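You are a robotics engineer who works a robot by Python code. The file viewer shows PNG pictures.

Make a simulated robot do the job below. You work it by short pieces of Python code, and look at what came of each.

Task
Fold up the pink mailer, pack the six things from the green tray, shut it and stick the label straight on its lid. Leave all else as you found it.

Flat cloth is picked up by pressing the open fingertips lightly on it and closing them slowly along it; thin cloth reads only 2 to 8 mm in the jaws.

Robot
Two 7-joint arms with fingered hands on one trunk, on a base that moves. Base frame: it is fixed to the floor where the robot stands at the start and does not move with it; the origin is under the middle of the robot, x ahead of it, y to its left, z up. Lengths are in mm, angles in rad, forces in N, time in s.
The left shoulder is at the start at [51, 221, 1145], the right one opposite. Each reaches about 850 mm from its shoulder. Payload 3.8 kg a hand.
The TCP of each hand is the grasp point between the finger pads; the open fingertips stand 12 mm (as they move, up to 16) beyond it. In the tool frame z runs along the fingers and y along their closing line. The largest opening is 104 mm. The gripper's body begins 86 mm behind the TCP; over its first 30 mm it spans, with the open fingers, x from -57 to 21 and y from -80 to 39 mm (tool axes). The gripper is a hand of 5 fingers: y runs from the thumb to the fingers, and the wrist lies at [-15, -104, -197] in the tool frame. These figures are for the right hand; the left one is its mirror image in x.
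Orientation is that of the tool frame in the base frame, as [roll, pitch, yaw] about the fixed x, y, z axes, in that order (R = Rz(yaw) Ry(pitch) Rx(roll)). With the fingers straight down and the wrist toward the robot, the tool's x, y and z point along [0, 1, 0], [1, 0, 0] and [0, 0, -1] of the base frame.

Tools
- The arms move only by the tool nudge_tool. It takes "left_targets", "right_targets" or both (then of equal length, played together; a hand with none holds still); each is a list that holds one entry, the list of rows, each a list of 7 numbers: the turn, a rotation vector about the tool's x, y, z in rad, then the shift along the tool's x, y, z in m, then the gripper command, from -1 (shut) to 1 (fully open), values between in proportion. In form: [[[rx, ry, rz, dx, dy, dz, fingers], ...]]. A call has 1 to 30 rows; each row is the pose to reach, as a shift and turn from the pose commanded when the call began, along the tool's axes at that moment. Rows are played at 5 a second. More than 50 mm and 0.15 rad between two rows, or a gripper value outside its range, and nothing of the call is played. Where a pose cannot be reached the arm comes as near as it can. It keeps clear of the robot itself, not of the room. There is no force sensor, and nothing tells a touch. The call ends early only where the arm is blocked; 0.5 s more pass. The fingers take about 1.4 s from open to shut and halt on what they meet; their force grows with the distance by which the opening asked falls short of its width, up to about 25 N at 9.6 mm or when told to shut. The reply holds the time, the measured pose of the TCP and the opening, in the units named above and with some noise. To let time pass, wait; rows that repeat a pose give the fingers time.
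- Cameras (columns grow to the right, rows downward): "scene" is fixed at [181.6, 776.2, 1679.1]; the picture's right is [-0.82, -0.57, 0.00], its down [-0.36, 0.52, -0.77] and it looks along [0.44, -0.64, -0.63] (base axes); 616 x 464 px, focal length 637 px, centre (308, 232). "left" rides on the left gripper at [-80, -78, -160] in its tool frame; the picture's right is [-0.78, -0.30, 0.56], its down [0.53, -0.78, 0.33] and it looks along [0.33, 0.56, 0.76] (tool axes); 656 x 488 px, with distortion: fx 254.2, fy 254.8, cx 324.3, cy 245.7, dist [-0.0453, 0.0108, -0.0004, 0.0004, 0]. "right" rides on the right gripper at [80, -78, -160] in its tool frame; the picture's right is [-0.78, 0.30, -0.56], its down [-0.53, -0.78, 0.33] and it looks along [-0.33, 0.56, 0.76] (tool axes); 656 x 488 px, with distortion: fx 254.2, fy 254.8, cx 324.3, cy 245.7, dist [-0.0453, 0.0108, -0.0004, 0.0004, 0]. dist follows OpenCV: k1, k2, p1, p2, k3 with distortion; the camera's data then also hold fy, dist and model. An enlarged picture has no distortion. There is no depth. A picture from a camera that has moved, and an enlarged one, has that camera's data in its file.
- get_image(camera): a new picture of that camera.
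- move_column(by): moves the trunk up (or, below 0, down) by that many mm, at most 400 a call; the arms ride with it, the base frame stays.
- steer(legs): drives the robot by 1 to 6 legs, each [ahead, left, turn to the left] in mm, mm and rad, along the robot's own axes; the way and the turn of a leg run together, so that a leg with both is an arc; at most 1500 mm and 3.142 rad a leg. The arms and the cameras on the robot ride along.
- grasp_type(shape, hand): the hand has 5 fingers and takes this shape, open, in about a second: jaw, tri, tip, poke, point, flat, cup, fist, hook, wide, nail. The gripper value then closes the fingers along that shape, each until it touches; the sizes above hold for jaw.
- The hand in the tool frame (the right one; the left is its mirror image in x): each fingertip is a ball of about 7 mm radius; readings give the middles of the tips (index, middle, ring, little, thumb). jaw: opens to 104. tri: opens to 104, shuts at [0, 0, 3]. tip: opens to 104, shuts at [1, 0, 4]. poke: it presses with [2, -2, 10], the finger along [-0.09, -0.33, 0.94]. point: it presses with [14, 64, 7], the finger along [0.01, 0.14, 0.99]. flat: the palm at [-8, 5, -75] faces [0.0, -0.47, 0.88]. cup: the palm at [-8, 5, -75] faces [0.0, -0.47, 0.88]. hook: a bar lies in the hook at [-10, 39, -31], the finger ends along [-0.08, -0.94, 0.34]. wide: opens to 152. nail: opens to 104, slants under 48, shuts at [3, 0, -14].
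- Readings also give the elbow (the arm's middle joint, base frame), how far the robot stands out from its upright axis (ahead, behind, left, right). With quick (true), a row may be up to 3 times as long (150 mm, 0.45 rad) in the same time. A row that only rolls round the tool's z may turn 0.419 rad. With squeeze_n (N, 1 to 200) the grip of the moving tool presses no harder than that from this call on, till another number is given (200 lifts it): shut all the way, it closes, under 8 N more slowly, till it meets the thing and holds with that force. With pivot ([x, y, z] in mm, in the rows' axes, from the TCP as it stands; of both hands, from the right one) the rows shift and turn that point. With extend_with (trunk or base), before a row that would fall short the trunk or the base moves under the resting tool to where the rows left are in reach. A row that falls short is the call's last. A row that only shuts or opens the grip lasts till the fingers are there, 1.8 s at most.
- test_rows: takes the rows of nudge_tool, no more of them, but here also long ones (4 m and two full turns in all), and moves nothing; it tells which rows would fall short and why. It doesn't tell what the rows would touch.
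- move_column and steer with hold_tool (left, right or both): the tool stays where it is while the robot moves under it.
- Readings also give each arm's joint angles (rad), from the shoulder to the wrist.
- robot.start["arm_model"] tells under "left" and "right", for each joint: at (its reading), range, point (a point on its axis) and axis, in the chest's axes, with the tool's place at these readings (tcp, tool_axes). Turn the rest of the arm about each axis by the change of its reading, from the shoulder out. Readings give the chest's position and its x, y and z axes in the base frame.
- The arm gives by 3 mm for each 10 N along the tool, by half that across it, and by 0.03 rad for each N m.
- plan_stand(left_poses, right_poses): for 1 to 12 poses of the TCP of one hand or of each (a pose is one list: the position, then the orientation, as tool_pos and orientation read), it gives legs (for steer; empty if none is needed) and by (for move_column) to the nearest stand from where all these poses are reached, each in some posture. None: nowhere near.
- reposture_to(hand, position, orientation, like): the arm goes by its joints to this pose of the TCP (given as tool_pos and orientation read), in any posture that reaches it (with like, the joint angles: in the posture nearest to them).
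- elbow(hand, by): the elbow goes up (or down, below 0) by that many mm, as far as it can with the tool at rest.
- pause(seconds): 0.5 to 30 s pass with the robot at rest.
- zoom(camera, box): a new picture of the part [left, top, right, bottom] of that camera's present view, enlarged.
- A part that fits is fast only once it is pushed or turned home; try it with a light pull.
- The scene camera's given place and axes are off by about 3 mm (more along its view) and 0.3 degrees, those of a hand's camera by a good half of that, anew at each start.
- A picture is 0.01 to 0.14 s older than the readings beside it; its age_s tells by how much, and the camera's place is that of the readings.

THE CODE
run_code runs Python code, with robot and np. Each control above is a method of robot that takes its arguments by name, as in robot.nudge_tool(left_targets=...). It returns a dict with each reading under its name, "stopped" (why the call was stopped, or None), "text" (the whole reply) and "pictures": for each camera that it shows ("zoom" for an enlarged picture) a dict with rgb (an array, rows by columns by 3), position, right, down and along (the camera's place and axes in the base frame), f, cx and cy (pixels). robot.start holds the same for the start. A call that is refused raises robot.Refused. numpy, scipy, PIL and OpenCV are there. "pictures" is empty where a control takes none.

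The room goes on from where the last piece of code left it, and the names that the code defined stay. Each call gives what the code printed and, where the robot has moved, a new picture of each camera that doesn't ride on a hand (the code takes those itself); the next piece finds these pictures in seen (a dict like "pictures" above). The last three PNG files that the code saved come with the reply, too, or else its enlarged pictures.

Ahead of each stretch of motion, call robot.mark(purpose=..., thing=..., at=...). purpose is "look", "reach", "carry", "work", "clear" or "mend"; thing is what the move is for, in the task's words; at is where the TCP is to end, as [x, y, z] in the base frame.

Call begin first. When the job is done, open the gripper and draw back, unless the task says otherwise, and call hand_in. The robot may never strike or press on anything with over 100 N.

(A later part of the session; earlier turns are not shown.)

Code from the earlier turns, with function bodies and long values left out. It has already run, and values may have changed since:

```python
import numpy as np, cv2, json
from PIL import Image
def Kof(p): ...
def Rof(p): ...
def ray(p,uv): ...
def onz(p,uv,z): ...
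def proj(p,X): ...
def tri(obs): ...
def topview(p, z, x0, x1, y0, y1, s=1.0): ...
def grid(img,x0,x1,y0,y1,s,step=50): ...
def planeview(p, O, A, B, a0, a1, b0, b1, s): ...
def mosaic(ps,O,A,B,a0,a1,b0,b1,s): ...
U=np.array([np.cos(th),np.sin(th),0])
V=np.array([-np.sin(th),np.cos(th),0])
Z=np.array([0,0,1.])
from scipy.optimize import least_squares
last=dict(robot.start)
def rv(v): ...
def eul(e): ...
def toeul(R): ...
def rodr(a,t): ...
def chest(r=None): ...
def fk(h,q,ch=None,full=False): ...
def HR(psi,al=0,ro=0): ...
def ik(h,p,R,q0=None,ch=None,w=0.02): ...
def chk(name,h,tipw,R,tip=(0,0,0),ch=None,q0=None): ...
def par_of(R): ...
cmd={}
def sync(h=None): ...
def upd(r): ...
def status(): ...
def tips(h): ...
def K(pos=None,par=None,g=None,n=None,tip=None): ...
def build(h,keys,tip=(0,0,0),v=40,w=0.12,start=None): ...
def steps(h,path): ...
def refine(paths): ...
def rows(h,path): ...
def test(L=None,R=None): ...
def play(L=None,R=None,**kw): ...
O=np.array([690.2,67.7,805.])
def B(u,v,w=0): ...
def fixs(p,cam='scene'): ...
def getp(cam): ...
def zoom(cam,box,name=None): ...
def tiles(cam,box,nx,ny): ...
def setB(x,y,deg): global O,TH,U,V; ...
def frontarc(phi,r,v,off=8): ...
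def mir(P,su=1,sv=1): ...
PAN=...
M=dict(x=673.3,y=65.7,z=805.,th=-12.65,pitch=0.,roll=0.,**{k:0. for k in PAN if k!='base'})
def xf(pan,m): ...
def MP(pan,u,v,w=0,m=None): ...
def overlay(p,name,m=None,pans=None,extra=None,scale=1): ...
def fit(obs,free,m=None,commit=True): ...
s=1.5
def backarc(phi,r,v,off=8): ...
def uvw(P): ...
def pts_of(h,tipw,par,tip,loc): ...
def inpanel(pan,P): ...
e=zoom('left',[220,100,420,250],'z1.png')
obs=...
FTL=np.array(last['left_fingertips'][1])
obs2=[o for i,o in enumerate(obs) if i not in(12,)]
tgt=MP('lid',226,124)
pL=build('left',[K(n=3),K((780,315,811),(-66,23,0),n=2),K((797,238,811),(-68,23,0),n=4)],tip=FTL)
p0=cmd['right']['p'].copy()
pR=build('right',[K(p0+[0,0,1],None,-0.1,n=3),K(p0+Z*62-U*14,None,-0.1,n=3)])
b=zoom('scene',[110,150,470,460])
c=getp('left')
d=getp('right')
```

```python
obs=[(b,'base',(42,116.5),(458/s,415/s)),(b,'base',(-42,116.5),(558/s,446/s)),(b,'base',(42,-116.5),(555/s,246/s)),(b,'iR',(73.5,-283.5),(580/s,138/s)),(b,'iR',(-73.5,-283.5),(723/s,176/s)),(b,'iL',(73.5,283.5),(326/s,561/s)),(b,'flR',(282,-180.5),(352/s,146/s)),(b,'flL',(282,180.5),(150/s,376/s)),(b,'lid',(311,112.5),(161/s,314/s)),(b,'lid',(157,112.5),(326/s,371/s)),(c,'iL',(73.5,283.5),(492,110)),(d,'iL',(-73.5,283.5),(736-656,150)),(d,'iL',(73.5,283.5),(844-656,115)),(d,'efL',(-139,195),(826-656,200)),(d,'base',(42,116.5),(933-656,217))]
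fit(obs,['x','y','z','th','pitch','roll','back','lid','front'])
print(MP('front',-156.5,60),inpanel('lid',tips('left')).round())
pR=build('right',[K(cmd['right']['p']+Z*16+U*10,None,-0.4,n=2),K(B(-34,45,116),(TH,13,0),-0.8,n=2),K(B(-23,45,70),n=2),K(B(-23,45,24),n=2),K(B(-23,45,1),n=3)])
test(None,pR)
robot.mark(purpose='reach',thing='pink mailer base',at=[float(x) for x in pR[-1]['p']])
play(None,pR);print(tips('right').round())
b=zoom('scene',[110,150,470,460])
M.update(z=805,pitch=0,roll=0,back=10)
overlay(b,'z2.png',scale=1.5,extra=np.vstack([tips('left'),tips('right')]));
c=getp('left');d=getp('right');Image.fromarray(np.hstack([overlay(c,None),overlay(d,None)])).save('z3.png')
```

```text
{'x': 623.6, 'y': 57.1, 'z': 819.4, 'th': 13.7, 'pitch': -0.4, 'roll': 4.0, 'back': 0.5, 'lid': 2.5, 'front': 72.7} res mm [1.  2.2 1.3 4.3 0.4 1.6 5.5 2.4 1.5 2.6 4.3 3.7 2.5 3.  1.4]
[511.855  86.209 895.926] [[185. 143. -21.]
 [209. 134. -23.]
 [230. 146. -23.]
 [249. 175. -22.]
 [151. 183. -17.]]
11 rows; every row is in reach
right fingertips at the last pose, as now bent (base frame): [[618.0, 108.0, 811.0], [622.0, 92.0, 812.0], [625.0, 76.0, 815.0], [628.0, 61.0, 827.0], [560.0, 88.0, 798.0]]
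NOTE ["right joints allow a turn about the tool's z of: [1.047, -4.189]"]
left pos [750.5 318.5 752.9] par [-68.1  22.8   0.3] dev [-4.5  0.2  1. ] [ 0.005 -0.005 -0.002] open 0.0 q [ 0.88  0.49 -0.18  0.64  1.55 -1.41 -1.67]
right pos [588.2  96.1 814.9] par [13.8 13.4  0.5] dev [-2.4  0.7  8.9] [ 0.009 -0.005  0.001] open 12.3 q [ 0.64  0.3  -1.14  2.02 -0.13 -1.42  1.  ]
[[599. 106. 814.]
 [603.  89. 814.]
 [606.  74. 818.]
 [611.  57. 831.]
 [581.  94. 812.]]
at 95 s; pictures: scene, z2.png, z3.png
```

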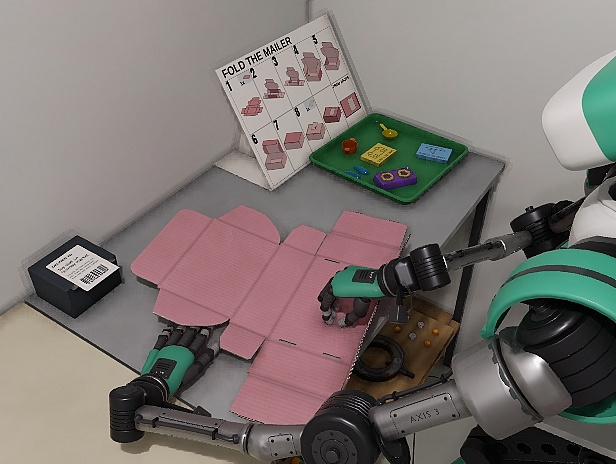

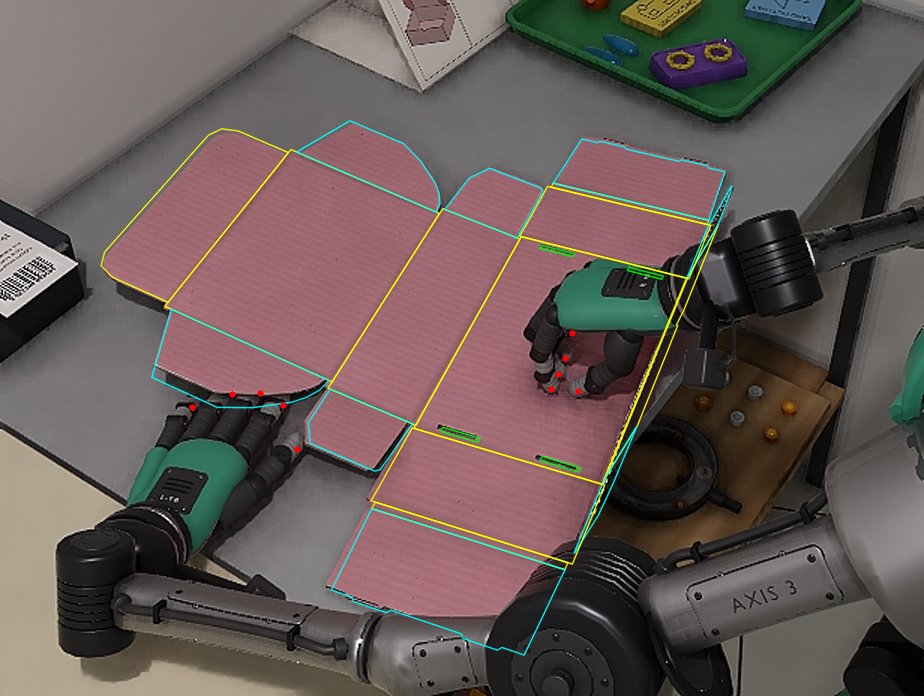

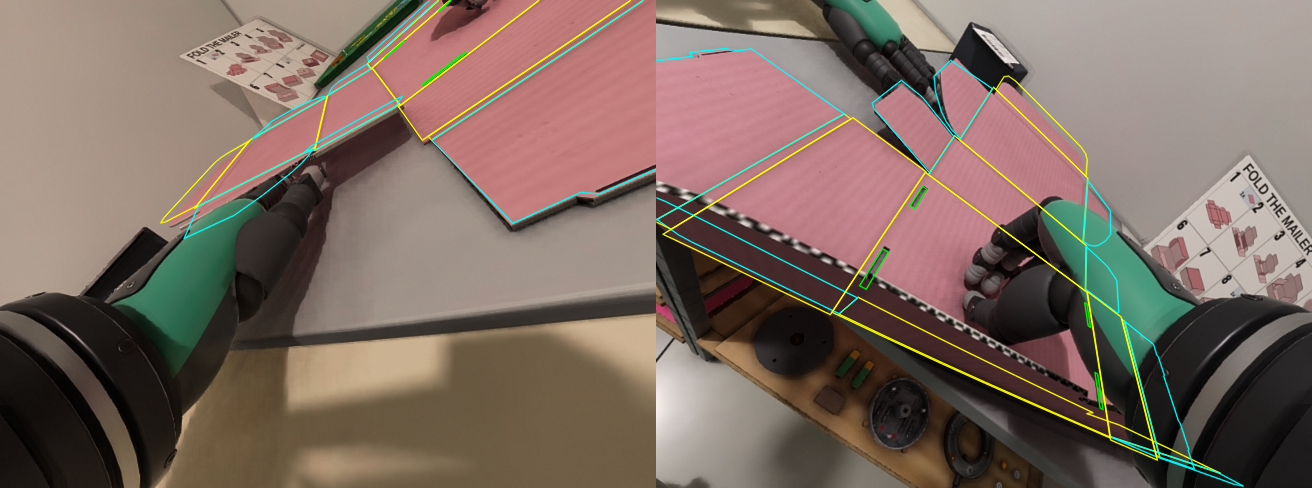

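```python
IDX=np.array([-12.,95.2,-24.3])
SPH=np.array([[-12,95,-24,7.5],[9,106,-19,7.5],[32,98,-24,7.5],[55,76,-38,7.5],[-40,56.5,-46.4,8],[-41,33,-57,11],[-38,0,-74,15],[-25,-30,-92,18],[-11,56,-50,10],[-10,17,-74,13],[-80,-78,-160,28]])
def rep(phi,r,v,par,q=None):
    P=pts_of('left',backarc(phi,r,v,9),par,IDX,SPH[:,:3])
    uu=(P-O)@U-79;ww=P[:,2]-804.5;f=np.radians(phi)
    q=chk('arc %d'%phi,'left',backarc(phi,r,v,9),HR(*par),IDX,q0=q)
    print('   r    ',(uu*np.cos(f)+ww*np.sin(f)).round(),'\n   gap  ',(uu*np.sin(f)-ww*np.cos(f)-SPH[:,3]-1).round(),'\n   v    ',((P-O)@V).round(),'\n   w    ',(ww-SPH[:,3]).round());return q
ARC=[(24,112,122,(-71,21,0)),(45,104,104,(-79,17,0)),(65,90,98,(-87,15,-6)),(90,70,96,(-92,14,-15)),(115,64,95,(-93,12,-20)),(140,62,95,(-93,10,-20))]
q=None
for a in ARC: q=rep(*a,q)
```

```text
arc 24                 err   0.0  0.00 q [ 0.92  0.49 -0.23  0.72  1.52 -1.45 -1.57] elbow [405. 377. 980.] wrist [719. 463. 932.]
   r     [112. 132. 153. 173.  86.  83.  84.  96. 113. 114.  59.] 
   gap   [   1.   10.   18.   21.  -19.  -25.  -33.  -37.  -12.  -24. -114.] 
   v     [122. 112. 123. 151. 163. 189. 226. 261. 168. 213. 325.] 
   w     [29. 29. 31. 36. 36. 35. 35. 38. 37. 43. 74.]
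arc 45                 err   0.0  0.00 q [ 0.96  0.5  -0.29  0.84  1.49 -1.56 -1.5 ] elbow [410. 378. 987.] wrist [734. 438. 979.]
   r     [104. 117. 135. 157.  93.  95. 103. 119. 116. 126. 119.] 
   gap   [   1.   16.   31.   43.  -25.  -30.  -36.  -34.   -9.  -18. -117.] 
   v     [104.  91.  99. 123. 149. 174. 211. 244. 149. 193. 312.] 
   w     [ 59.  58.  60.  67.  69.  69.  72.  77.  70.  79. 118.]
arc 65                 err   0.0  0.00 q [ 1.03  0.49 -0.37  0.8   1.5  -1.71 -1.47] elbow [ 423.  372. 1001.] wrist [748. 421. 994.]
   r     [ 90.  94. 104. 121.  95. 101. 112. 128. 108. 124. 166.] 
   gap   [  1.  19.  41.  64. -22. -23. -21.  -9.   2.   3. -77.] 
   v     [ 98.  83.  87. 107. 145. 170. 205. 236. 141. 184. 308.] 
   w     [ 70.  66.  66.  71.  84.  85.  89.  94.  82.  92. 143.]
arc 90                 err   0.0  0.00 q [ 1.12  0.58 -0.76  0.78  1.82 -1.71 -1.42] elbow [ 425.  388. 1019.] wrist [751. 405. 983.]
   r     [ 70.  62.  59.  61.  89.  94. 101. 108.  85.  98. 174.] 
   gap   [  0.  16.  41.  71. -11.  -7.   3.  24.  15.  28.  -6.] 
   v     [ 96.  79.  82.  99. 144. 168. 202. 230. 137. 178. 301.] 
   w     [ 62.  55.  51.  54.  81.  83.  86.  90.  75.  85. 146.]
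arc 115                err   0.0  0.00 q [ 1.09  0.64 -0.86  0.9   1.89 -1.71 -1.32] elbow [ 414.  402. 1017.] wrist [740. 391. 977.]
   r     [ 64.  49.  34.  22.  88.  89.  90.  85.  70.  75. 156.] 
   gap   [ 0. 10. 29. 58.  2.  8. 23. 45. 22. 41. 53.] 
   v     [ 95.  78.  80.  97. 142. 166. 198. 225. 135. 174. 293.] 
   w     [ 54.  44.  40.  40.  76.  79.  83.  86.  67.  79. 148.]
arc 140                err   0.0  0.00 q [ 1.02  0.7  -0.86  1.06  1.89 -1.66 -1.27] elbow [ 396.  417. 1008.] wrist [721. 381. 970.]
   r     [ 62.  44.  23.  -0.  84.  81.  74.  60.  58.  54. 118.] 
   gap   [ 0.  2. 14. 35. 13. 20. 34. 53. 24. 44. 91.] 
   v     [ 95.  79.  80.  96. 141. 165. 197. 223. 134. 173. 289.] 
   w     [ 39.  29.  24.  26.  62.  66.  71.  75.  54.  66. 139.]
at 95 s; pictures: none, as the robot has not moved
```

```python
pL=build('left',[K(backarc(*a[:3],9),a[3],n=3) for a in ARC[:3]],tip=IDX)
test(pL)
robot.mark(purpose='work',thing='pink mailer back wall',at=[float(x) for x in pL[-1]['p']])
play(pL,None);print(tips('left').round(),last['left_fingertips'])
b=zoom('scene',[130,110,470,460])
M.update(back=65,lid=0)
overlay(b,'z2.png',scale=1.5,extra=np.vstack([tips('left'),tips('right')]));
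c=getp('left');d=getp('right');Image.fromarray(np.hstack([overlay(c,None),overlay(d,None)])).save('z3.png')
```

```text
9 rows; every row is in reach
left fingertips at the last pose, as now bent (base frame): [[719.0, 181.0, 883.0], [742.0, 173.0, 877.0], [763.0, 182.0, 879.0], [785.0, 207.0, 884.0], [690.0, 224.0, 898.0]]
NOTE ["left joints allow a turn about the tool's z of: [0.349, -4.014]"]
left pos [721.  268.2 833.6] par [-86.4  14.9  -5.7] dev [-3.3  0.2  0.4] [ 0.001 -0.005  0.01 ] open 0.0 q [ 1.01  0.51 -0.38  0.86  1.53 -1.69 -1.44]
right pos [590.1  93.8 818.8] par [13.7 13.4  0.2] dev [-0.5 -1.6 12.8] [ 0.005 -0.006 -0.001] open 11.2 q [ 0.65  0.3  -1.14  2.02 -0.13 -1.44  0.99]
[[719. 180. 885.]
 [742. 172. 878.]
 [763. 183. 878.]
 [786. 208. 884.]
 [689. 223. 898.]] [[-12.7, 98.3, -26.0], [10.8, 105.9, -19.3], [31.7, 96.7, -24.2], [55.4, 76.1, -37.8], [-41.2, 57.0, -47.5]]
at 97 s; pictures: scene, z2.png, z3.png
```

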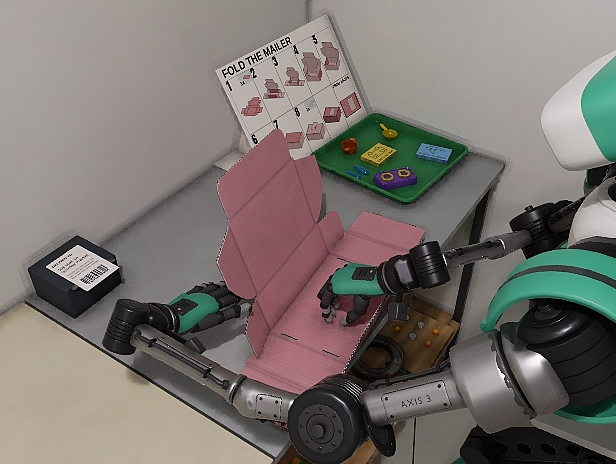

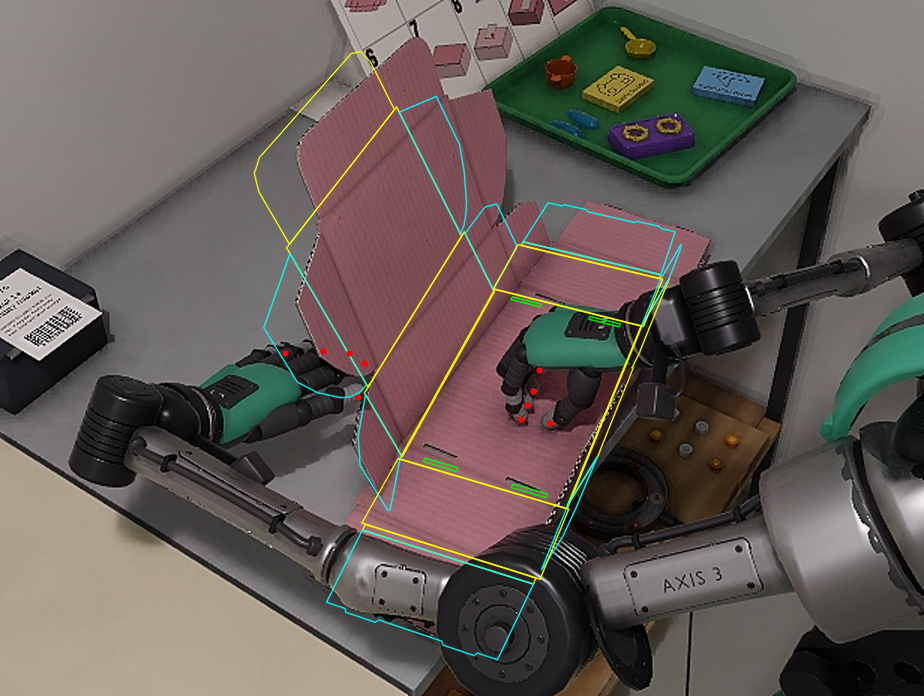

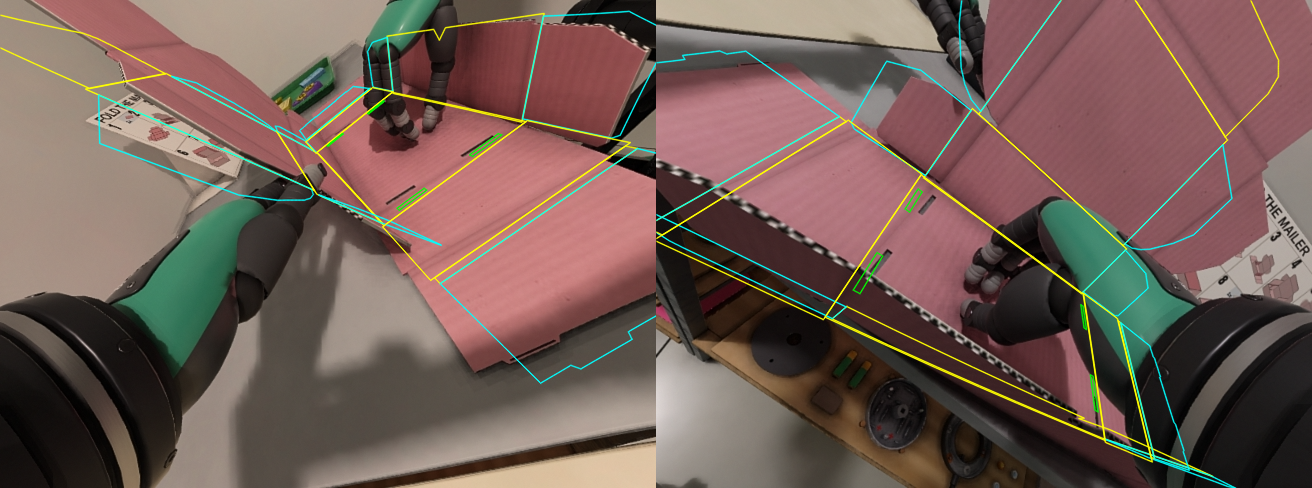

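```python
obs=[(b,'base',(42,116.5),(440/s,451/s)),(b,'base',(-42,116.5),(521/s,483/s)),(b,'iR',(73.5,-283.5),(587/s,203/s)),(b,'flR',(282,-180.5),(490/s,91/s)),(b,'lid',(311,112.5),(318/s,218/s)),(b,'lid',(311,-112.5),(445/s,98/s)),(b,'flL',(282,180.5),(296/s,300/s)),(c,'iL',(73.5,283.5),(474,367)),(c,'base',(42,116.5),(398,194)),(c,'base',(-42,116.5),(481,145)),(d,'base',(42,116.5),(927-656,205)),(d,'iL',(73.5,283.5),(820-656,65)),(d,'ebL',(139,195),(909-656,74)),(d,'ebL',(85,195),(877-656,130)),(c,'front',(-156.5,120),(541,17)),(c,'front',(-79,120),(521,121))]
fit(obs,['x','y','z','th','pitch','roll','back','lid','front','ebL','flL'])
for nm,a in (('back hinge L',('base',79,120)),('back hinge R',('base',79,-120)),('front hinge L',('base',-79,120)),('front hinge R',('base',-79,-120))): print(nm,MP(*a).round())
print(inpanel('back',tips('left')).round());print(inpanel('base',tips('right')).round())
overlay(b,'z2.png',scale=1.5,extra=np.vstack([tips('left'),tips('right')]));Image.fromarray(np.hstack([overlay(c,None),overlay(d,None)])).save('z3.png')
```

```text
{'x': 616.0, 'y': 45.5, 'z': 805.8, 'th': 5.8, 'pitch': -0.1, 'roll': 0.6, 'back': 84.0, 'lid': -24.8, 'front': 71.4, 'ebL': 10.1, 'flL': 10.5} res mm [ 3.2  2.4  8.1  3.6  5.2  2.1  4.8  9.9  0.9  6.7  4.9 26.2  4.2  3.6  1.7  9. ]
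back hinge L [682. 173. 807.]
back hinge R [707. -66. 805.]
front hinge L [525. 157. 807.]
front hinge R [550. -82. 804.]
[[161. 124. -30.]
 [157. 114. -53.]
 [159. 123. -74.]
 [167. 146. -99.]
 [171. 170.  -3.]]
[[ -9.  59.  12.]
 [ -7.  42.  12.]
 [ -5.  27.  16.]
 [ -3.  10.  29.]
 [-33.  46.   7.]]
at 97 s; pictures: z2.png, z3.png
```

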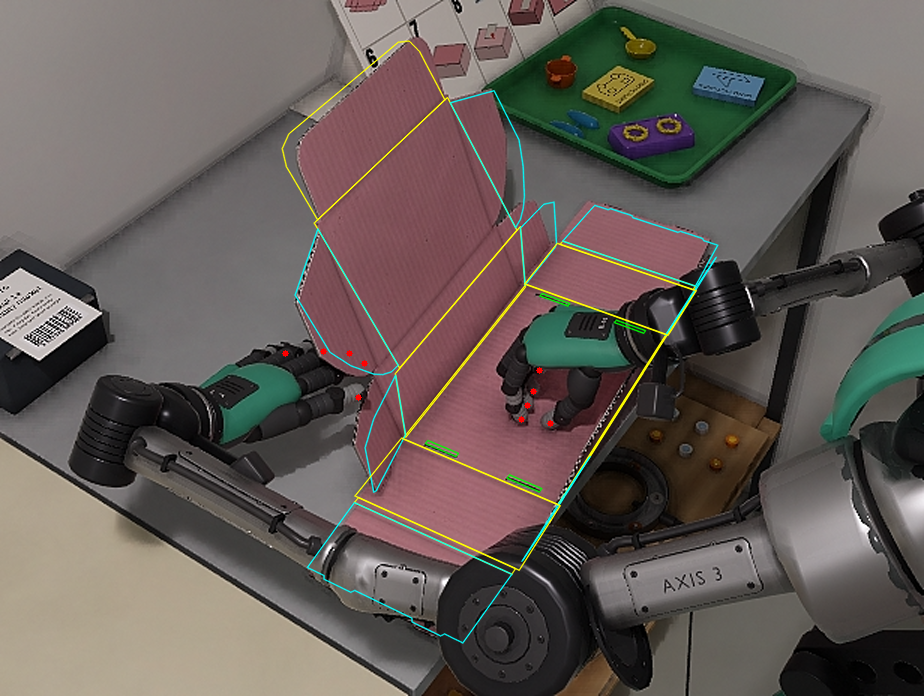

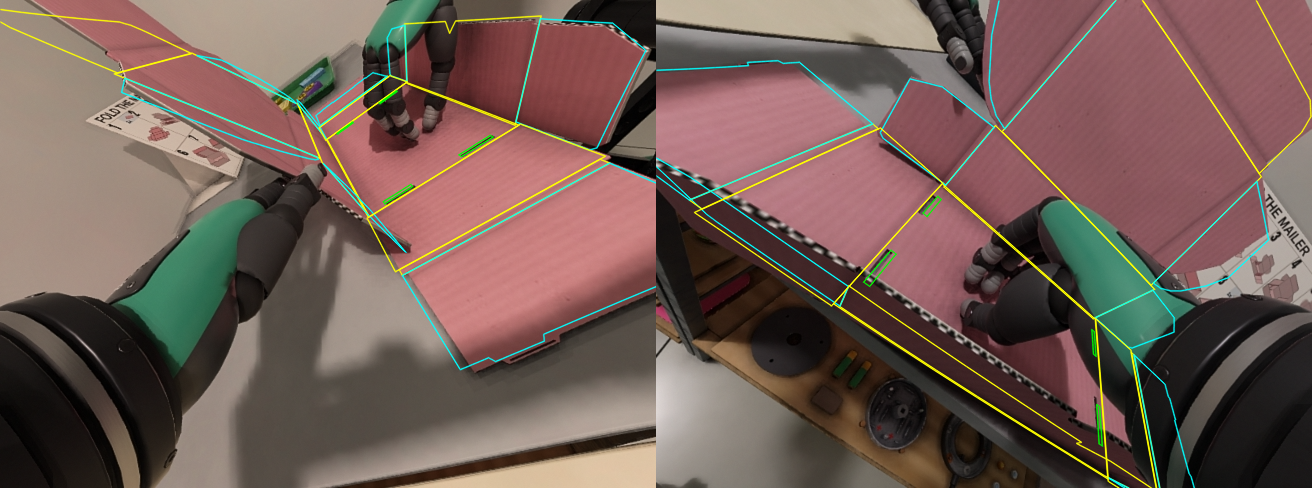

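```python
from scipy.ndimage import map_coordinates
def arm_spheres():
    out=[]
    for h in('left','right'):
        p=np.array(last[h+'_tool_pos']);R_=eul(last[h+'_orientation']);sx=1 if h=='right' else -1
        _,_,pts,_=fk(h,last[h+'_joint angles'],full=True)
        T=lambda a:p+R_@(np.array(a,float)*[sx,1,1])
        segs=[(pts[1],pts[3],68),(pts[3],pts[3],80),(pts[3],pts[5],52),(pts[5],pts[5],68),(pts[5],T((-15,-45,-115)),50),(T((80,-78,-160)),T((80,-78,-160)),32),(T((80,-78,-160)),T((20,-80,-170)),18),(T((-5,-40,-110)),T((0,10,-82)),28),(T((-35,-40,-110)),T((-35,10,-82)),28)]
        ft=np.array(last[h+'_fingertips'])
        for i,t in enumerate(ft):
            base=T((8-20*i,18,-78)) if i<4 else T((12,-35,-85))
            tw=p+R_@t;segs.append((base,tw,14))
            if last[h+'_shape']!='flat':
                mid=(base+tw)/2+R_@np.array([0,16 if i<4 else -10,0]);segs+= [(base,mid,15),(mid,tw,13)]
        for a,b_,r in segs:
            n=int(np.linalg.norm(a-b_)/(0.5*r))+1
            for t in np.linspace(0,1,n+1): out.append(np.r_[a+(b_-a)*t,r])
    return np.array(out)
def prep(p,sph):
    im=p['rgb'].astype(np.float32);im=cv2.GaussianBlur(im,(0,0),0.7);sm=im.sum(2)+1
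    pink=((im[...,0]-im[...,1])/sm>0.075)&((im[...,2]-im[...,1])/sm>-0.025)&((im[...,2]-im[...,1])/sm<0.09)&(sm>60)
    pink=cv2.morphologyEx(pink.astype(np.uint8),cv2.MORPH_OPEN,np.ones((2,2),np.uint8))>0
    occ=np.zeros(pink.shape,np.uint8);c_=(sph[:,:3]-p['position'])@Rof(p).T;uv=proj(p,sph[:,:3])
    for (u_,v_),cc,r in zip(uv,c_,sph[:,3]):
        dd=np.linalg.norm(cc)
        if cc[2]>0.35*dd and dd>r*1.3 and abs(u_)<5000 and abs(v_)<5000: cv2.circle(occ,(int(u_),int(v_)),int(p['f']*r/cc[2])+1,1,-1)
    occ=((occ>0)|(sm<60))&~pink
    bg=~pink&~occ
    sd=cv2.distanceTransform((~pink).astype(np.uint8),cv2.DIST_L2,3)-cv2.distanceTransform((~bg).astype(np.uint8),cv2.DIST_L2,3)
    return dict(p=p,sd=cv2.GaussianBlur(sd,(0,0),0.8),occ=cv2.dilate(occ.astype(np.uint8),np.ones((5,5),np.uint8)),pink=pink)
EDG={}
for k,(par,pt,ax,P) in PAN.items():
    P=np.array(P,float);L_=[]
    for i in range(len(P)):
        a,b_=P[i],P[(i+1)%len(P)];n=max(1,int(np.linalg.norm(b_-a)/7))
        L_+=[a+(b_-a)*(j+0.5)/n for j in range(n)]
    EDG[k]=np.c_[np.array(L_),np.zeros(len(L_))-0.7]
def allpts(m,E=EDG):
    return np.vstack([(lambda Rt:E[k]@Rt[0].T+Rt[1])(xf(k,m)) for k in PAN])
def sil(p,m):
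    img=np.zeros(p['rgb'].shape[:2],np.uint8)
    for k in PAN:
        R_,t=xf(k,m);W=np.c_[np.array(PAN[k][3],float),np.zeros(len(PAN[k][3]))-0.7]@R_.T+t
        D=np.vstack([np.linspace(W[i],W[(i+1)%len(W)],5) for i in range(len(W))]);cz=(D-p['position'])@np.array(p['along'])
        if (cz<20).any(): D=D[cz>=20]
        if len(D)>2: cv2.fillPoly(img,[np.clip(np.round(proj(p,D)),-3000,3000).astype(np.int32)],1)
    return img
def afit(ps,free,obs=(),iters=4,commit=True,wobs=4):
    sph=arm_spheres();Q=[prep(p,sph) for p in ps];m=dict(M);x00=np.array([m[k] for k in free])
    for it in range(iters):
        X=allpts(m);sel=[]
        for q in Q:
            p=q['p'];S_=sil(p,m);inner=cv2.erode(cv2.morphologyEx(S_,cv2.MORPH_CLOSE,np.ones((5,5),np.uint8)),np.ones((3,3),np.uint8))
            uv=proj(p,X);H,W=S_.shape;cz=(X-p['position'])@np.array(p['along']);dist=np.linalg.norm(X-p['position'],axis=1)
            ok=(uv[:,0]>3)&(uv[:,0]<W-4)&(uv[:,1]>3)&(uv[:,1]<H-4)&(cz>0.45*dist)
            iu=np.clip(np.round(uv).astype(int),0,[W-1,H-1]);ok&=(inner[iu[:,1],iu[:,0]]==0)&(q['occ'][iu[:,1],iu[:,0]]==0)
            sel.append((ok,dist[ok]/p['f']))
        def f(x):
            mm=dict(m);mm.update(zip(free,x));X=allpts(mm);r=[]
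            for q,(ok,sc) in zip(Q,sel):
                uv=proj(q['p'],X[ok]);r.append(map_coordinates(q['sd'],[uv[:,1],uv[:,0]],order=1,mode='nearest')*sc)
            for p,pan,uvw_,px in obs:
                Xo=MP(pan,*uvw_,m=mm);r.append(wobs*(proj(p,Xo)[0]-px)*np.linalg.norm(Xo-p['position'])/p['f'])
            return np.r_[np.concatenate(r),0.05*(x-x00)]
        x0=np.array([m[k] for k in free])
        s_=least_squares(lambda y:f(x0+y-100),np.full(len(free),100.),loss='cauchy',f_scale=[10,5,2.5,2,2,2,2,2][it],diff_step=0.003,max_nfev=15)
        m.update(zip(free,map(float,x0+s_.x-100)))
    print({k:round(m[k],1) for k in free},'pts',[int(o.sum()) for o,_ in sel],'median',np.median(np.abs(s_.fun)).round(2))
    if commit: M.update(m);setB(M['x'],M['y'],M['th'])
    return m
def look(box=(130,110,470,460)):
    global b,c,d
    b=zoom('scene',box);c=getp('left');d=getp('right');return [b,c,d]
def show():
    ex=np.vstack([tips('left'),tips('right')])
    overlay(b,'z2.png',scale=1.5,extra=ex);Image.fromarray(np.hstack([overlay(c,None),overlay(d,None)])).save('z3.png')
M.update(back=63,lid=0,pitch=-4,z=810,th=7,roll=0)
afit([b,c,d],['x','y','z','th','pitch','roll','back','lid','tuck','front','ebL','flL'],obs=[obs[i] for i in(0,1,8,9,10)])
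for nm,a in (('back hinge L',('base',79,120)),('back hinge R',('base',79,-120)),('front hinge L',('base',-79,120)),('front hinge R',('base',-79,-120))): print(nm,MP(*a).round())
print(inpanel('back',tips('left')).round());print(inpanel('base',tips('right')).round());show()
```

```text
{'x': 615.8, 'y': 47.5, 'z': 807.3, 'th': 6.9, 'pitch': 1.7, 'roll': -0.2, 'back': 71.5, 'lid': 0.8, 'tuck': 3.3, 'front': 68.9, 'ebL': 12.1, 'flL': 11.7} pts [158, 145, 78] median 1.24
back hinge L [680. 176. 805.]
back hinge R [709. -62. 806.]
front hinge L [523. 157. 809.]
front hinge R [552. -81. 810.]
[[169. 118. -10.]
 [170. 108. -33.]
 [178. 117. -53.]
 [192. 139. -76.]
 [173. 165.  18.]]
[[ -9.  57.  11.]
 [ -6.  40.  10.]
 [ -5.  25.  15.]
 [ -3.   8.  27.]
 [-32.  45.   5.]]
at 97 s; pictures: z2.png, z3.png
```

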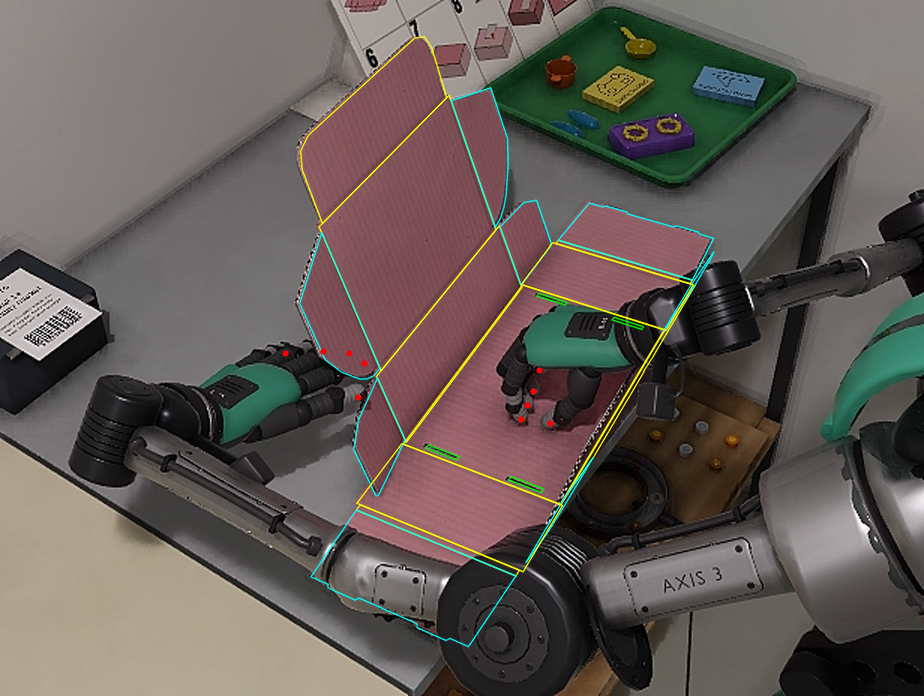

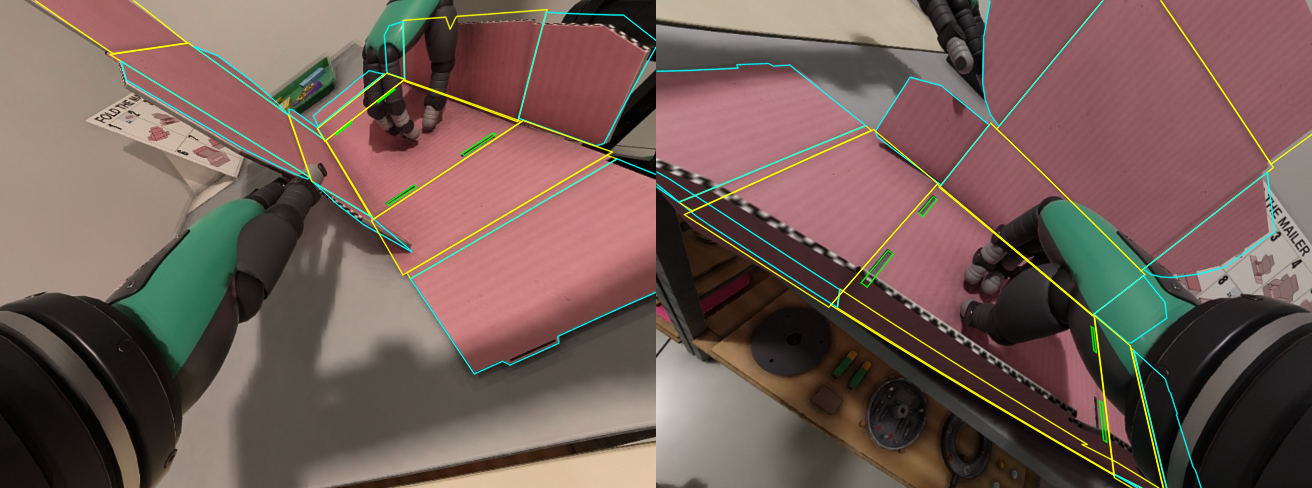

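```python
M.update(z=805,pitch=0,roll=0,x=617);setB(M['x'],M['y'],M['th'])
ARC=[(70,90,102,(-88,15,-8)),(88,86,96,(-93,14,-15)),(104,83,95,(-95,13,-19)),(120,80,95,(-96,12,-20))]
pL=build('left',[K(n=1)]+[K(backarc(*a[:3],9),a[3],n=2) for a in ARC],tip=IDX)
pR=build('right',[K(cmd['right']['p']-Z*3,n=1)])
test(pL,pR)
robot.mark(purpose='work',thing='pink mailer back wall',at=[float(x) for x in pL[-1]['p']])
play(pL,pR);print(last['left_fingertips'],last['right_fingertips'])
M.update(back=115,lid=0,ebL=3)
afit(look((150,110,490,460)),['x','y','th','back','lid','tuck','front','ebL','flL'])
print(inpanel('back',tips('left')).round());print(inpanel('base',tips('right')).round());show()
```

```text
9 rows; every row is in reach
left fingertips at the last pose, as now bent (base frame): [[648.0, 145.0, 881.0], [668.0, 134.0, 868.0], [690.0, 141.0, 864.0], [717.0, 162.0, 864.0], [631.0, 192.0, 902.0]]
right fingertips at the last pose, as now bent (base frame): [[600.0, 104.0, 803.0], [604.0, 87.0, 803.0], [608.0, 72.0, 807.0], [611.0, 57.0, 820.0], [577.0, 91.0, 799.0]]
NOTE ["left joints allow a turn about the tool's z of: [0.349, -4.014]", "right joints allow a turn about the tool's z of: [1.047, -4.189]"]
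left pos [657.1 236.  840.8] par [-95.4  13.8 -19.7] dev [-0.5  0.6  7.6] [-0.03  -0.002  0.02 ] open 0.0 q [ 0.97  0.5  -0.46  0.96  1.6  -1.88 -1.26]
right pos [589.5  92.3 820.8] par [13.8 13.4  0.2] dev [-1.1 -3.1 17.8] [ 0.005 -0.006  0.001] open 13.2 q [ 0.65  0.3  -1.14  2.02 -0.13 -1.43  0.98]
[[-9.4, 102.8, -32.1], [10.8, 105.9, -19.3], [31.7, 96.7, -24.2], [55.4, 76.1, -37.8], [-41.2, 57.0, -47.5]] [[6.6, 12.0, 3.7], [-11.0, 12.3, 3.9], [-26.1, 12.8, -0.3], [-43.1, 15.8, -12.8], [-1.3, -12.3, 2.0]]
{'x': 617.3, 'y': 47.8, 'th': 7.3, 'back': 113.7, 'lid': -2.8, 'tuck': 12.8, 'front': 71.5, 'ebL': 5.1, 'flL': -685.1} pts [216, 124, 58] median 1.21
[[174.  90. -14.]
 [152.  80. -19.]
 [139.  86. -38.]
 [127. 103. -65.]
 [194. 143.  -4.]]
[[-10.  56.  15.]
 [ -8.  38.  15.]
 [ -7.  23.  19.]
 [ -5.   6.  32.]
 [-33.  45.  11.]]
at 100 s; pictures: scene, z2.png, z3.png
```

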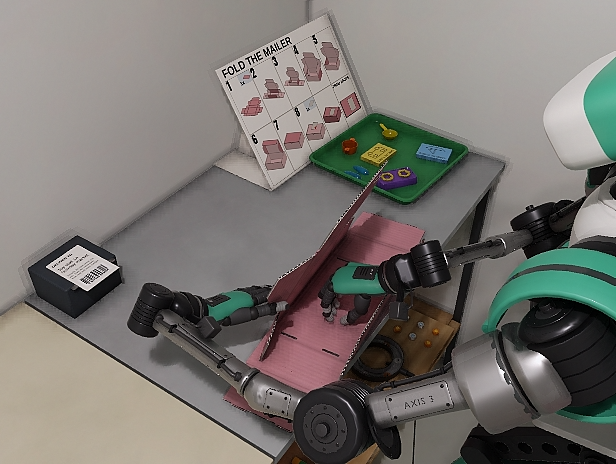

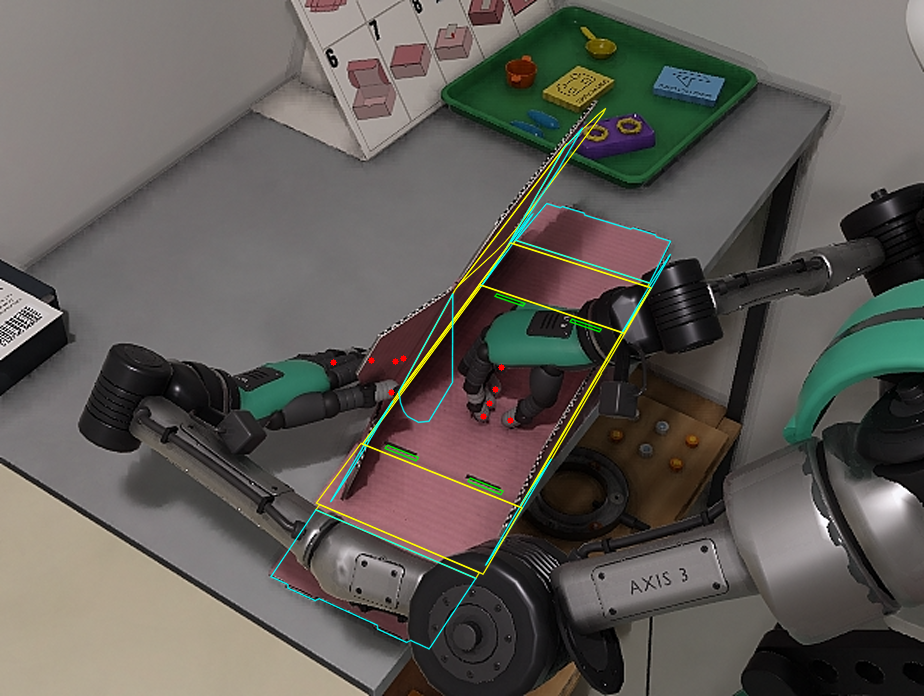

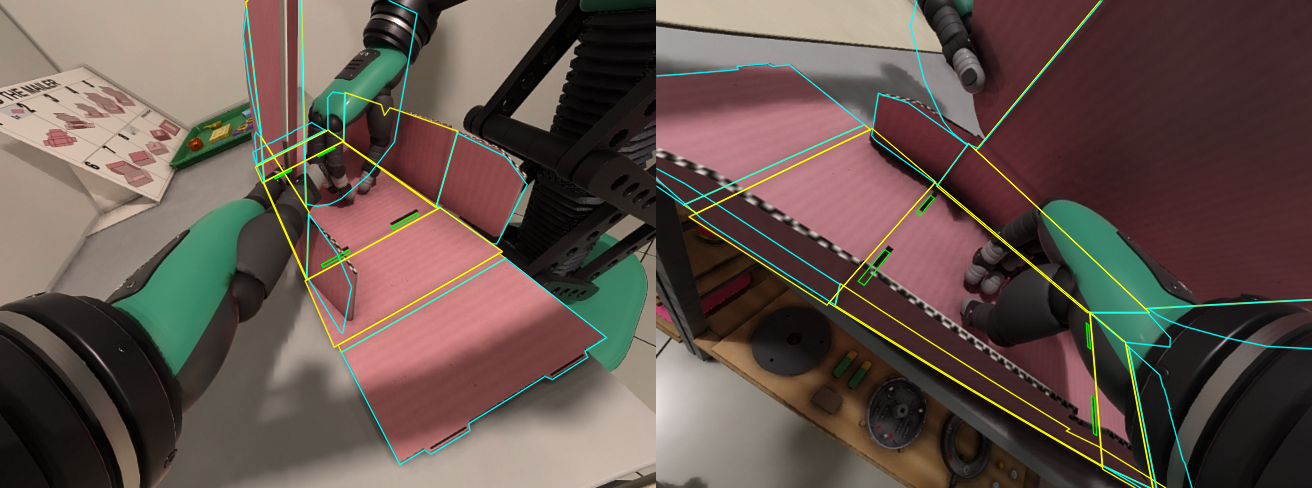

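```python
M.update(flL=0,tuck=0)
e=zoom('left',[290,60,450,220]);overlay(e,'z1.png',pans=['base','front'],extra=tips('right'),scale=1.4)
e2=zoom('left',[270,190,450,370]);overlay(e2,'z2.png',pans=['base','oL','ebL'],scale=1.4)
e3=zoom('scene',[310,250,430,360]);overlay(e3,'z3.png',pans=['base','front'],extra=tips('right'),scale=1.4)
print(last['chest position'],last['chest axes'],last['robot x, y, heading'])
for h in('left','right'): print(fk(h,last[h+'_joint angles'])[0],last[h+'_tool_pos'])
```

```text
[160.4, 22.9, 1150.7] [[0.9901, 0.0, -0.1406], [0.0002, 1.0, 0.0012], [0.1406, -0.0012, 0.9901]] [150.8, 25.5, -0.003]
[656.329 235.084 841.582] [657.1, 236.0, 840.8]
[589.368  91.875 821.138] [589.5, 92.3, 820.8]
at 100 s; pictures: z1.png, z2.png, z3.png
```

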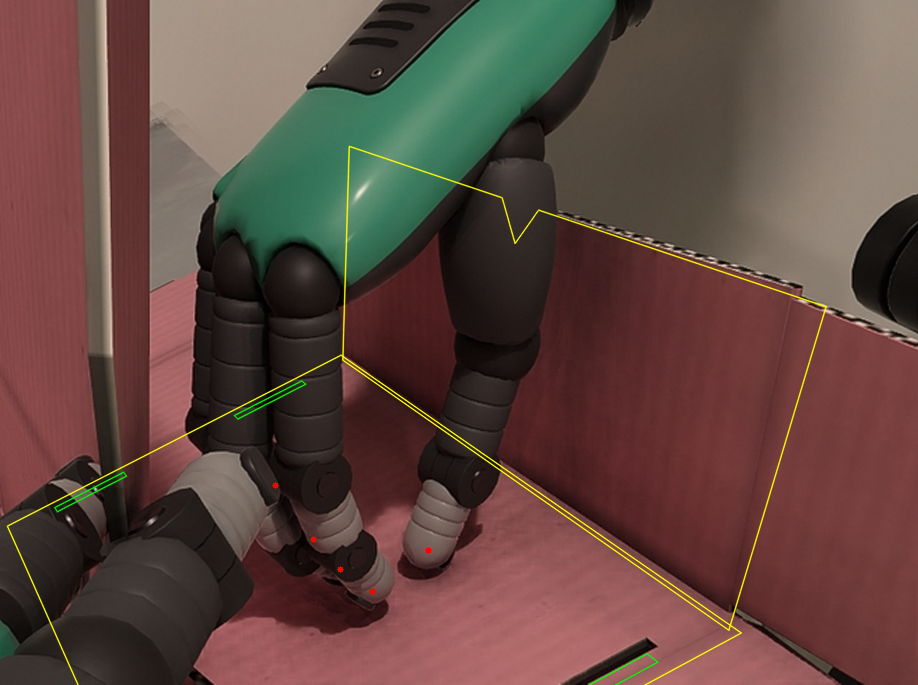

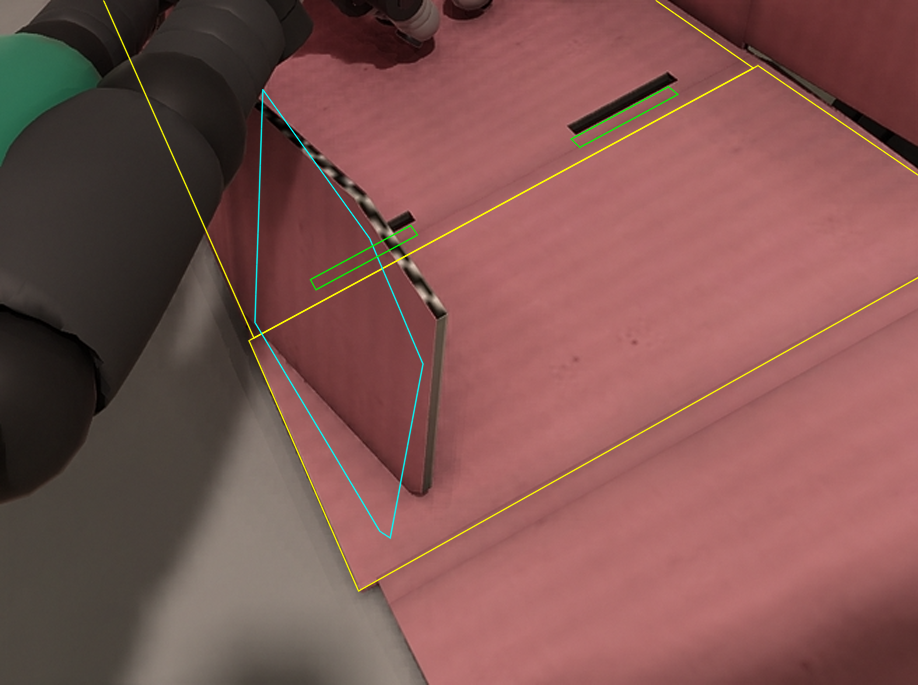

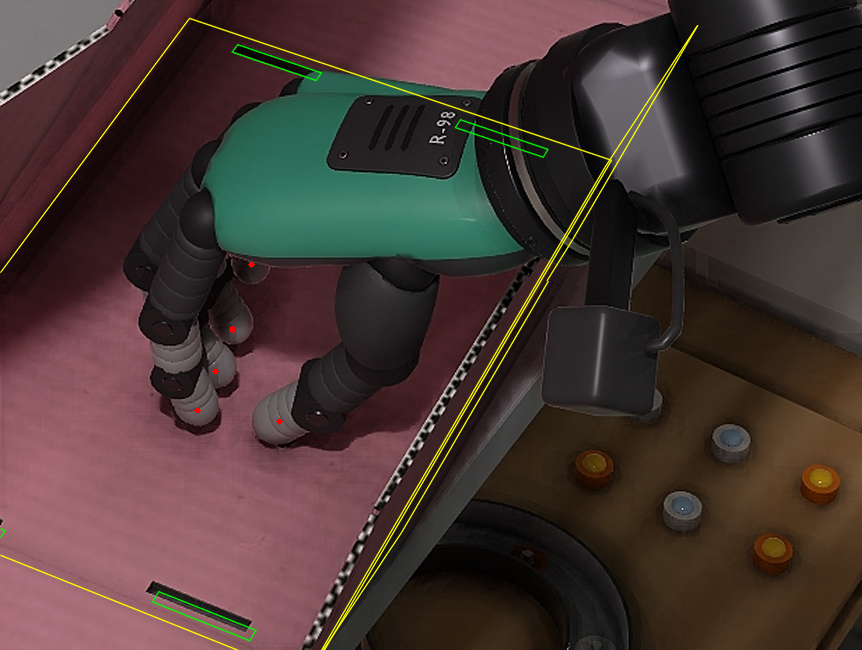

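```python
pL=build('left',[K(n=1),K(backarc(130,76,95,8),(-94,13,-18),n=2),K(backarc(141,72,95,7),(-92,13,-16),n=2)],tip=IDX)
pR=build('right',[K(cmd['right']['p']+Z*6,n=2)])
test(pL,pR)
robot.mark(purpose='work',thing='pink mailer back wall',at=[float(x) for x in pL[-1]['p']])
play(pL,pR);print(last['left_fingertips'],last['right_fingertips'])
M.update(back=128,lid=-5,ebL=0,flL=5)
afit(look((150,110,490,460)),['x','y','th','back','lid','front','ebL'])
print(inpanel('back',tips('left')).round());print(inpanel('base',tips('right')).round());show()
```

```text
5 rows; every row is in reach
left fingertips at the last pose, as now bent (base frame): [[634.0, 141.0, 864.0], [650.0, 133.0, 847.0], [672.0, 142.0, 844.0], [697.0, 165.0, 845.0], [607.0, 189.0, 877.0]]
right fingertips at the last pose, as now bent (base frame): [[600.0, 104.0, 809.0], [604.0, 87.0, 809.0], [608.0, 72.0, 813.0], [611.0, 57.0, 826.0], [578.0, 91.0, 806.0]]
NOTE ["left joints allow a turn about the tool's z of: [1.571, -4.189]", "right joints allow a turn about the tool's z of: [1.047, -4.189]"]
left pos [633.4 232.3 818. ] par [-91.5  15.  -15.7] dev [-1.2 -0.5  9.4] [-0.034 -0.004  0.018] open 96.0 q [ 0.76  0.58 -0.37  1.21  1.63 -1.75 -1.22]
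right pos [585.7  95.7 818.8] par [13.8 13.3  0.6] dev [-4.9  0.3  9.8] [ 0.011 -0.003  0.   ] open 11.1 q [ 0.64  0.3  -1.14  2.03 -0.13 -1.43  0.99]
[[-12.6, 95.2, -23.6], [10.8, 105.9, -19.3], [31.7, 96.7, -24.2], [55.4, 76.1, -37.8], [-38.8, 57.4, -46.8]] [[6.6, 12.0, 3.7], [-11.0, 12.3, 3.9], [-26.1, 12.8, -0.3], [-43.1, 15.8, -12.8], [5.1, -14.3, 2.8]]
{'x': 611.0, 'y': 49.0, 'th': 6.7, 'back': 132.0, 'lid': -13.8, 'front': 73.1, 'ebL': -1.4} pts [207, 134, 62] median 1.04
[[157.  94.  -8.]
 [138.  80. -18.]
 [121.  87. -32.]
 [103. 107. -54.]
 [182. 140. -10.]]
[[ -8.  57.  13.]
 [ -6.  40.  13.]
 [ -4.  25.  17.]
 [ -2.   8.  29.]
 [-33.  53.   8.]]
at 101 s; pictures: scene, z2.png, z3.png
```

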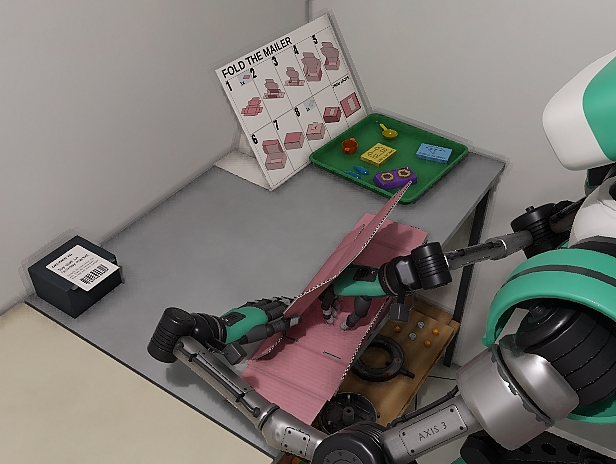

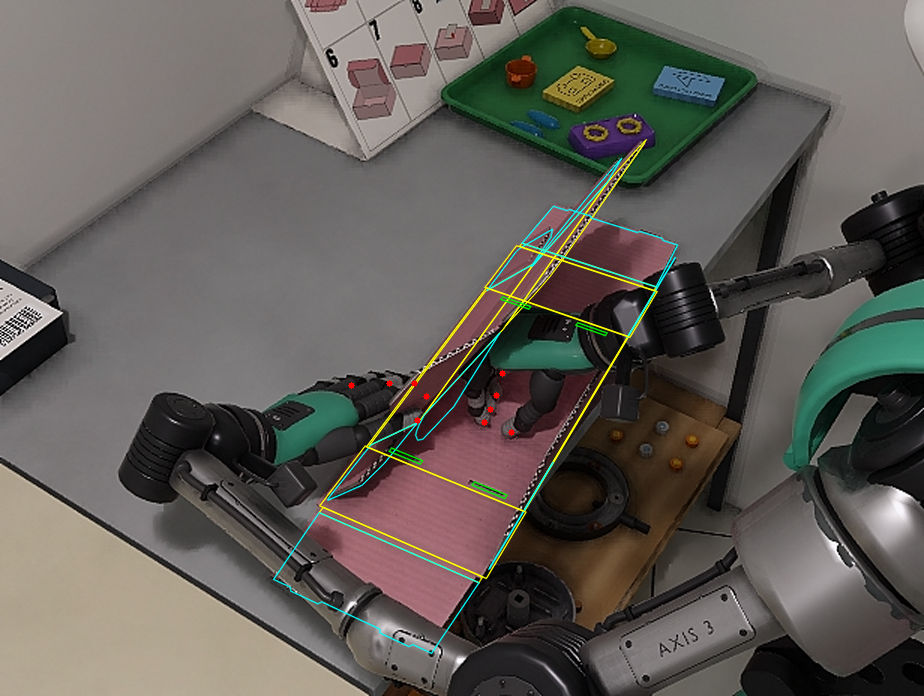

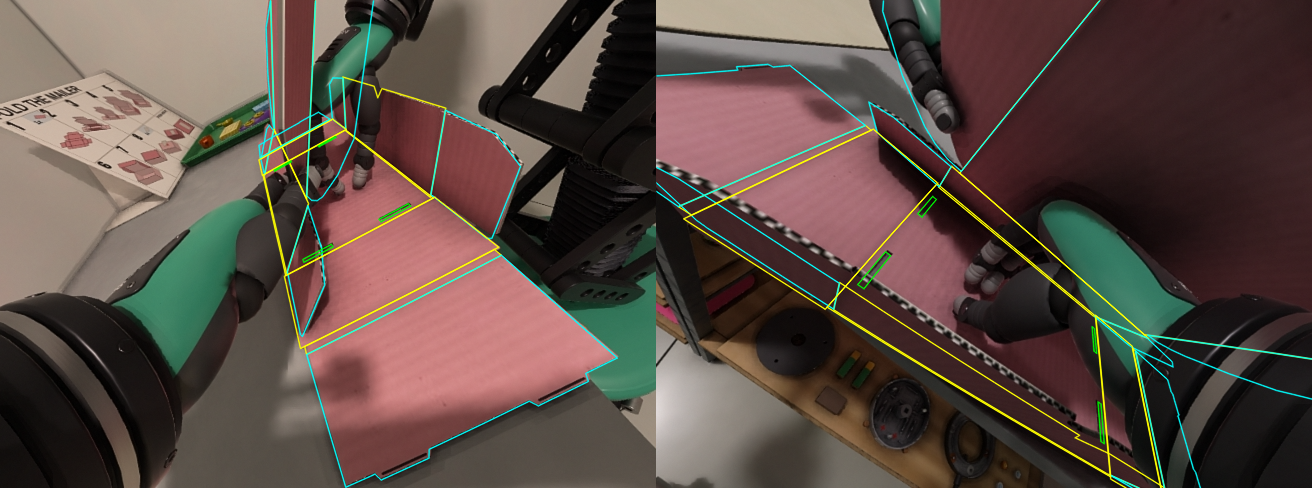

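```python
t0=cmd['left']['p']+cmd['left']['R']@IDX
pL=build('left',[K(t0-U*4-Z*6,n=2),K(n=3),K(backarc(115,76,97,10),(-93,14,-15),n=3),K(backarc(85,72,105,12),(-90,15,-8),n=3),K(backarc(62,60,135,14),(-84,16,-3),n=3),K(backarc(58,52,170,16),(-82,16,0),n=2)],tip=IDX)
test(pL)
robot.mark(purpose='work',thing='pink mailer back wall',at=[float(x) for x in pL[-1]['p']])
play(pL,None);print(last['left_fingertips'],last['right_fingertips'])
M.update(back=72,lid=-5,ebL=8,flL=5,tuck=0)
afit(look(),['x','y','th','back','lid','front','ebL','flL','tuck'])
print(inpanel('back',tips('left')).round());print(inpanel('base',tips('right')).round());show()
```

```text
16 rows; every row is in reach
left fingertips at the last pose, as now bent (base frame): [[707.0, 232.0, 840.0], [732.0, 223.0, 839.0], [751.0, 236.0, 842.0], [771.0, 263.0, 848.0], [675.0, 271.0, 852.0]]
NOTE ["left joints allow a turn about the tool's z of: [0.524, -3.142]"]
left pos [708.2 316.9 792.7] par [-82.3  15.8   0.3] dev [-2.2 -0.6  2.2] [ 0.004 -0.005 -0.005] open 0.0 q [ 0.84  0.62 -0.32  0.92  1.6  -1.57 -1.58]
right pos [587.   96.6 818.8] par [13.9 13.2  0.6] dev [-3.6  1.2  9.8] [ 0.011 -0.001  0.002] open 9.5 q [ 0.64  0.29 -1.14  2.02 -0.13 -1.44  0.99]
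[[-12.6, 95.6, -24.5], [10.8, 105.9, -19.3], [31.7, 96.7, -24.2], [55.4, 76.1, -37.8], [-40.4, 57.0, -47.6]] [[6.6, 12.0, 3.7], [-11.0, 12.3, 3.9], [-26.1, 12.8, -0.3], [-43.1, 15.8, -12.8], [-2.0, -13.6, 2.8]]
{'x': 610.4, 'y': 47.7, 'th': 6.5, 'back': 57.2, 'lid': -2.2, 'front': 72.8, 'ebL': 5.3, 'flL': -10.3, 'tuck': 0.8} pts [246, 181, 119] median 1.46
[[131. 171. -12.]
 [142. 160. -33.]
 [156. 171. -49.]
 [175. 195. -64.]
 [126. 214.  19.]]
[[ -6.  59.  13.]
 [ -4.  42.  13.]
 [ -2.  27.  17.]
 [  0.  10.  29.]
 [-30.  48.   8.]]
at 106 s; pictures: scene, z2.png, z3.png
```

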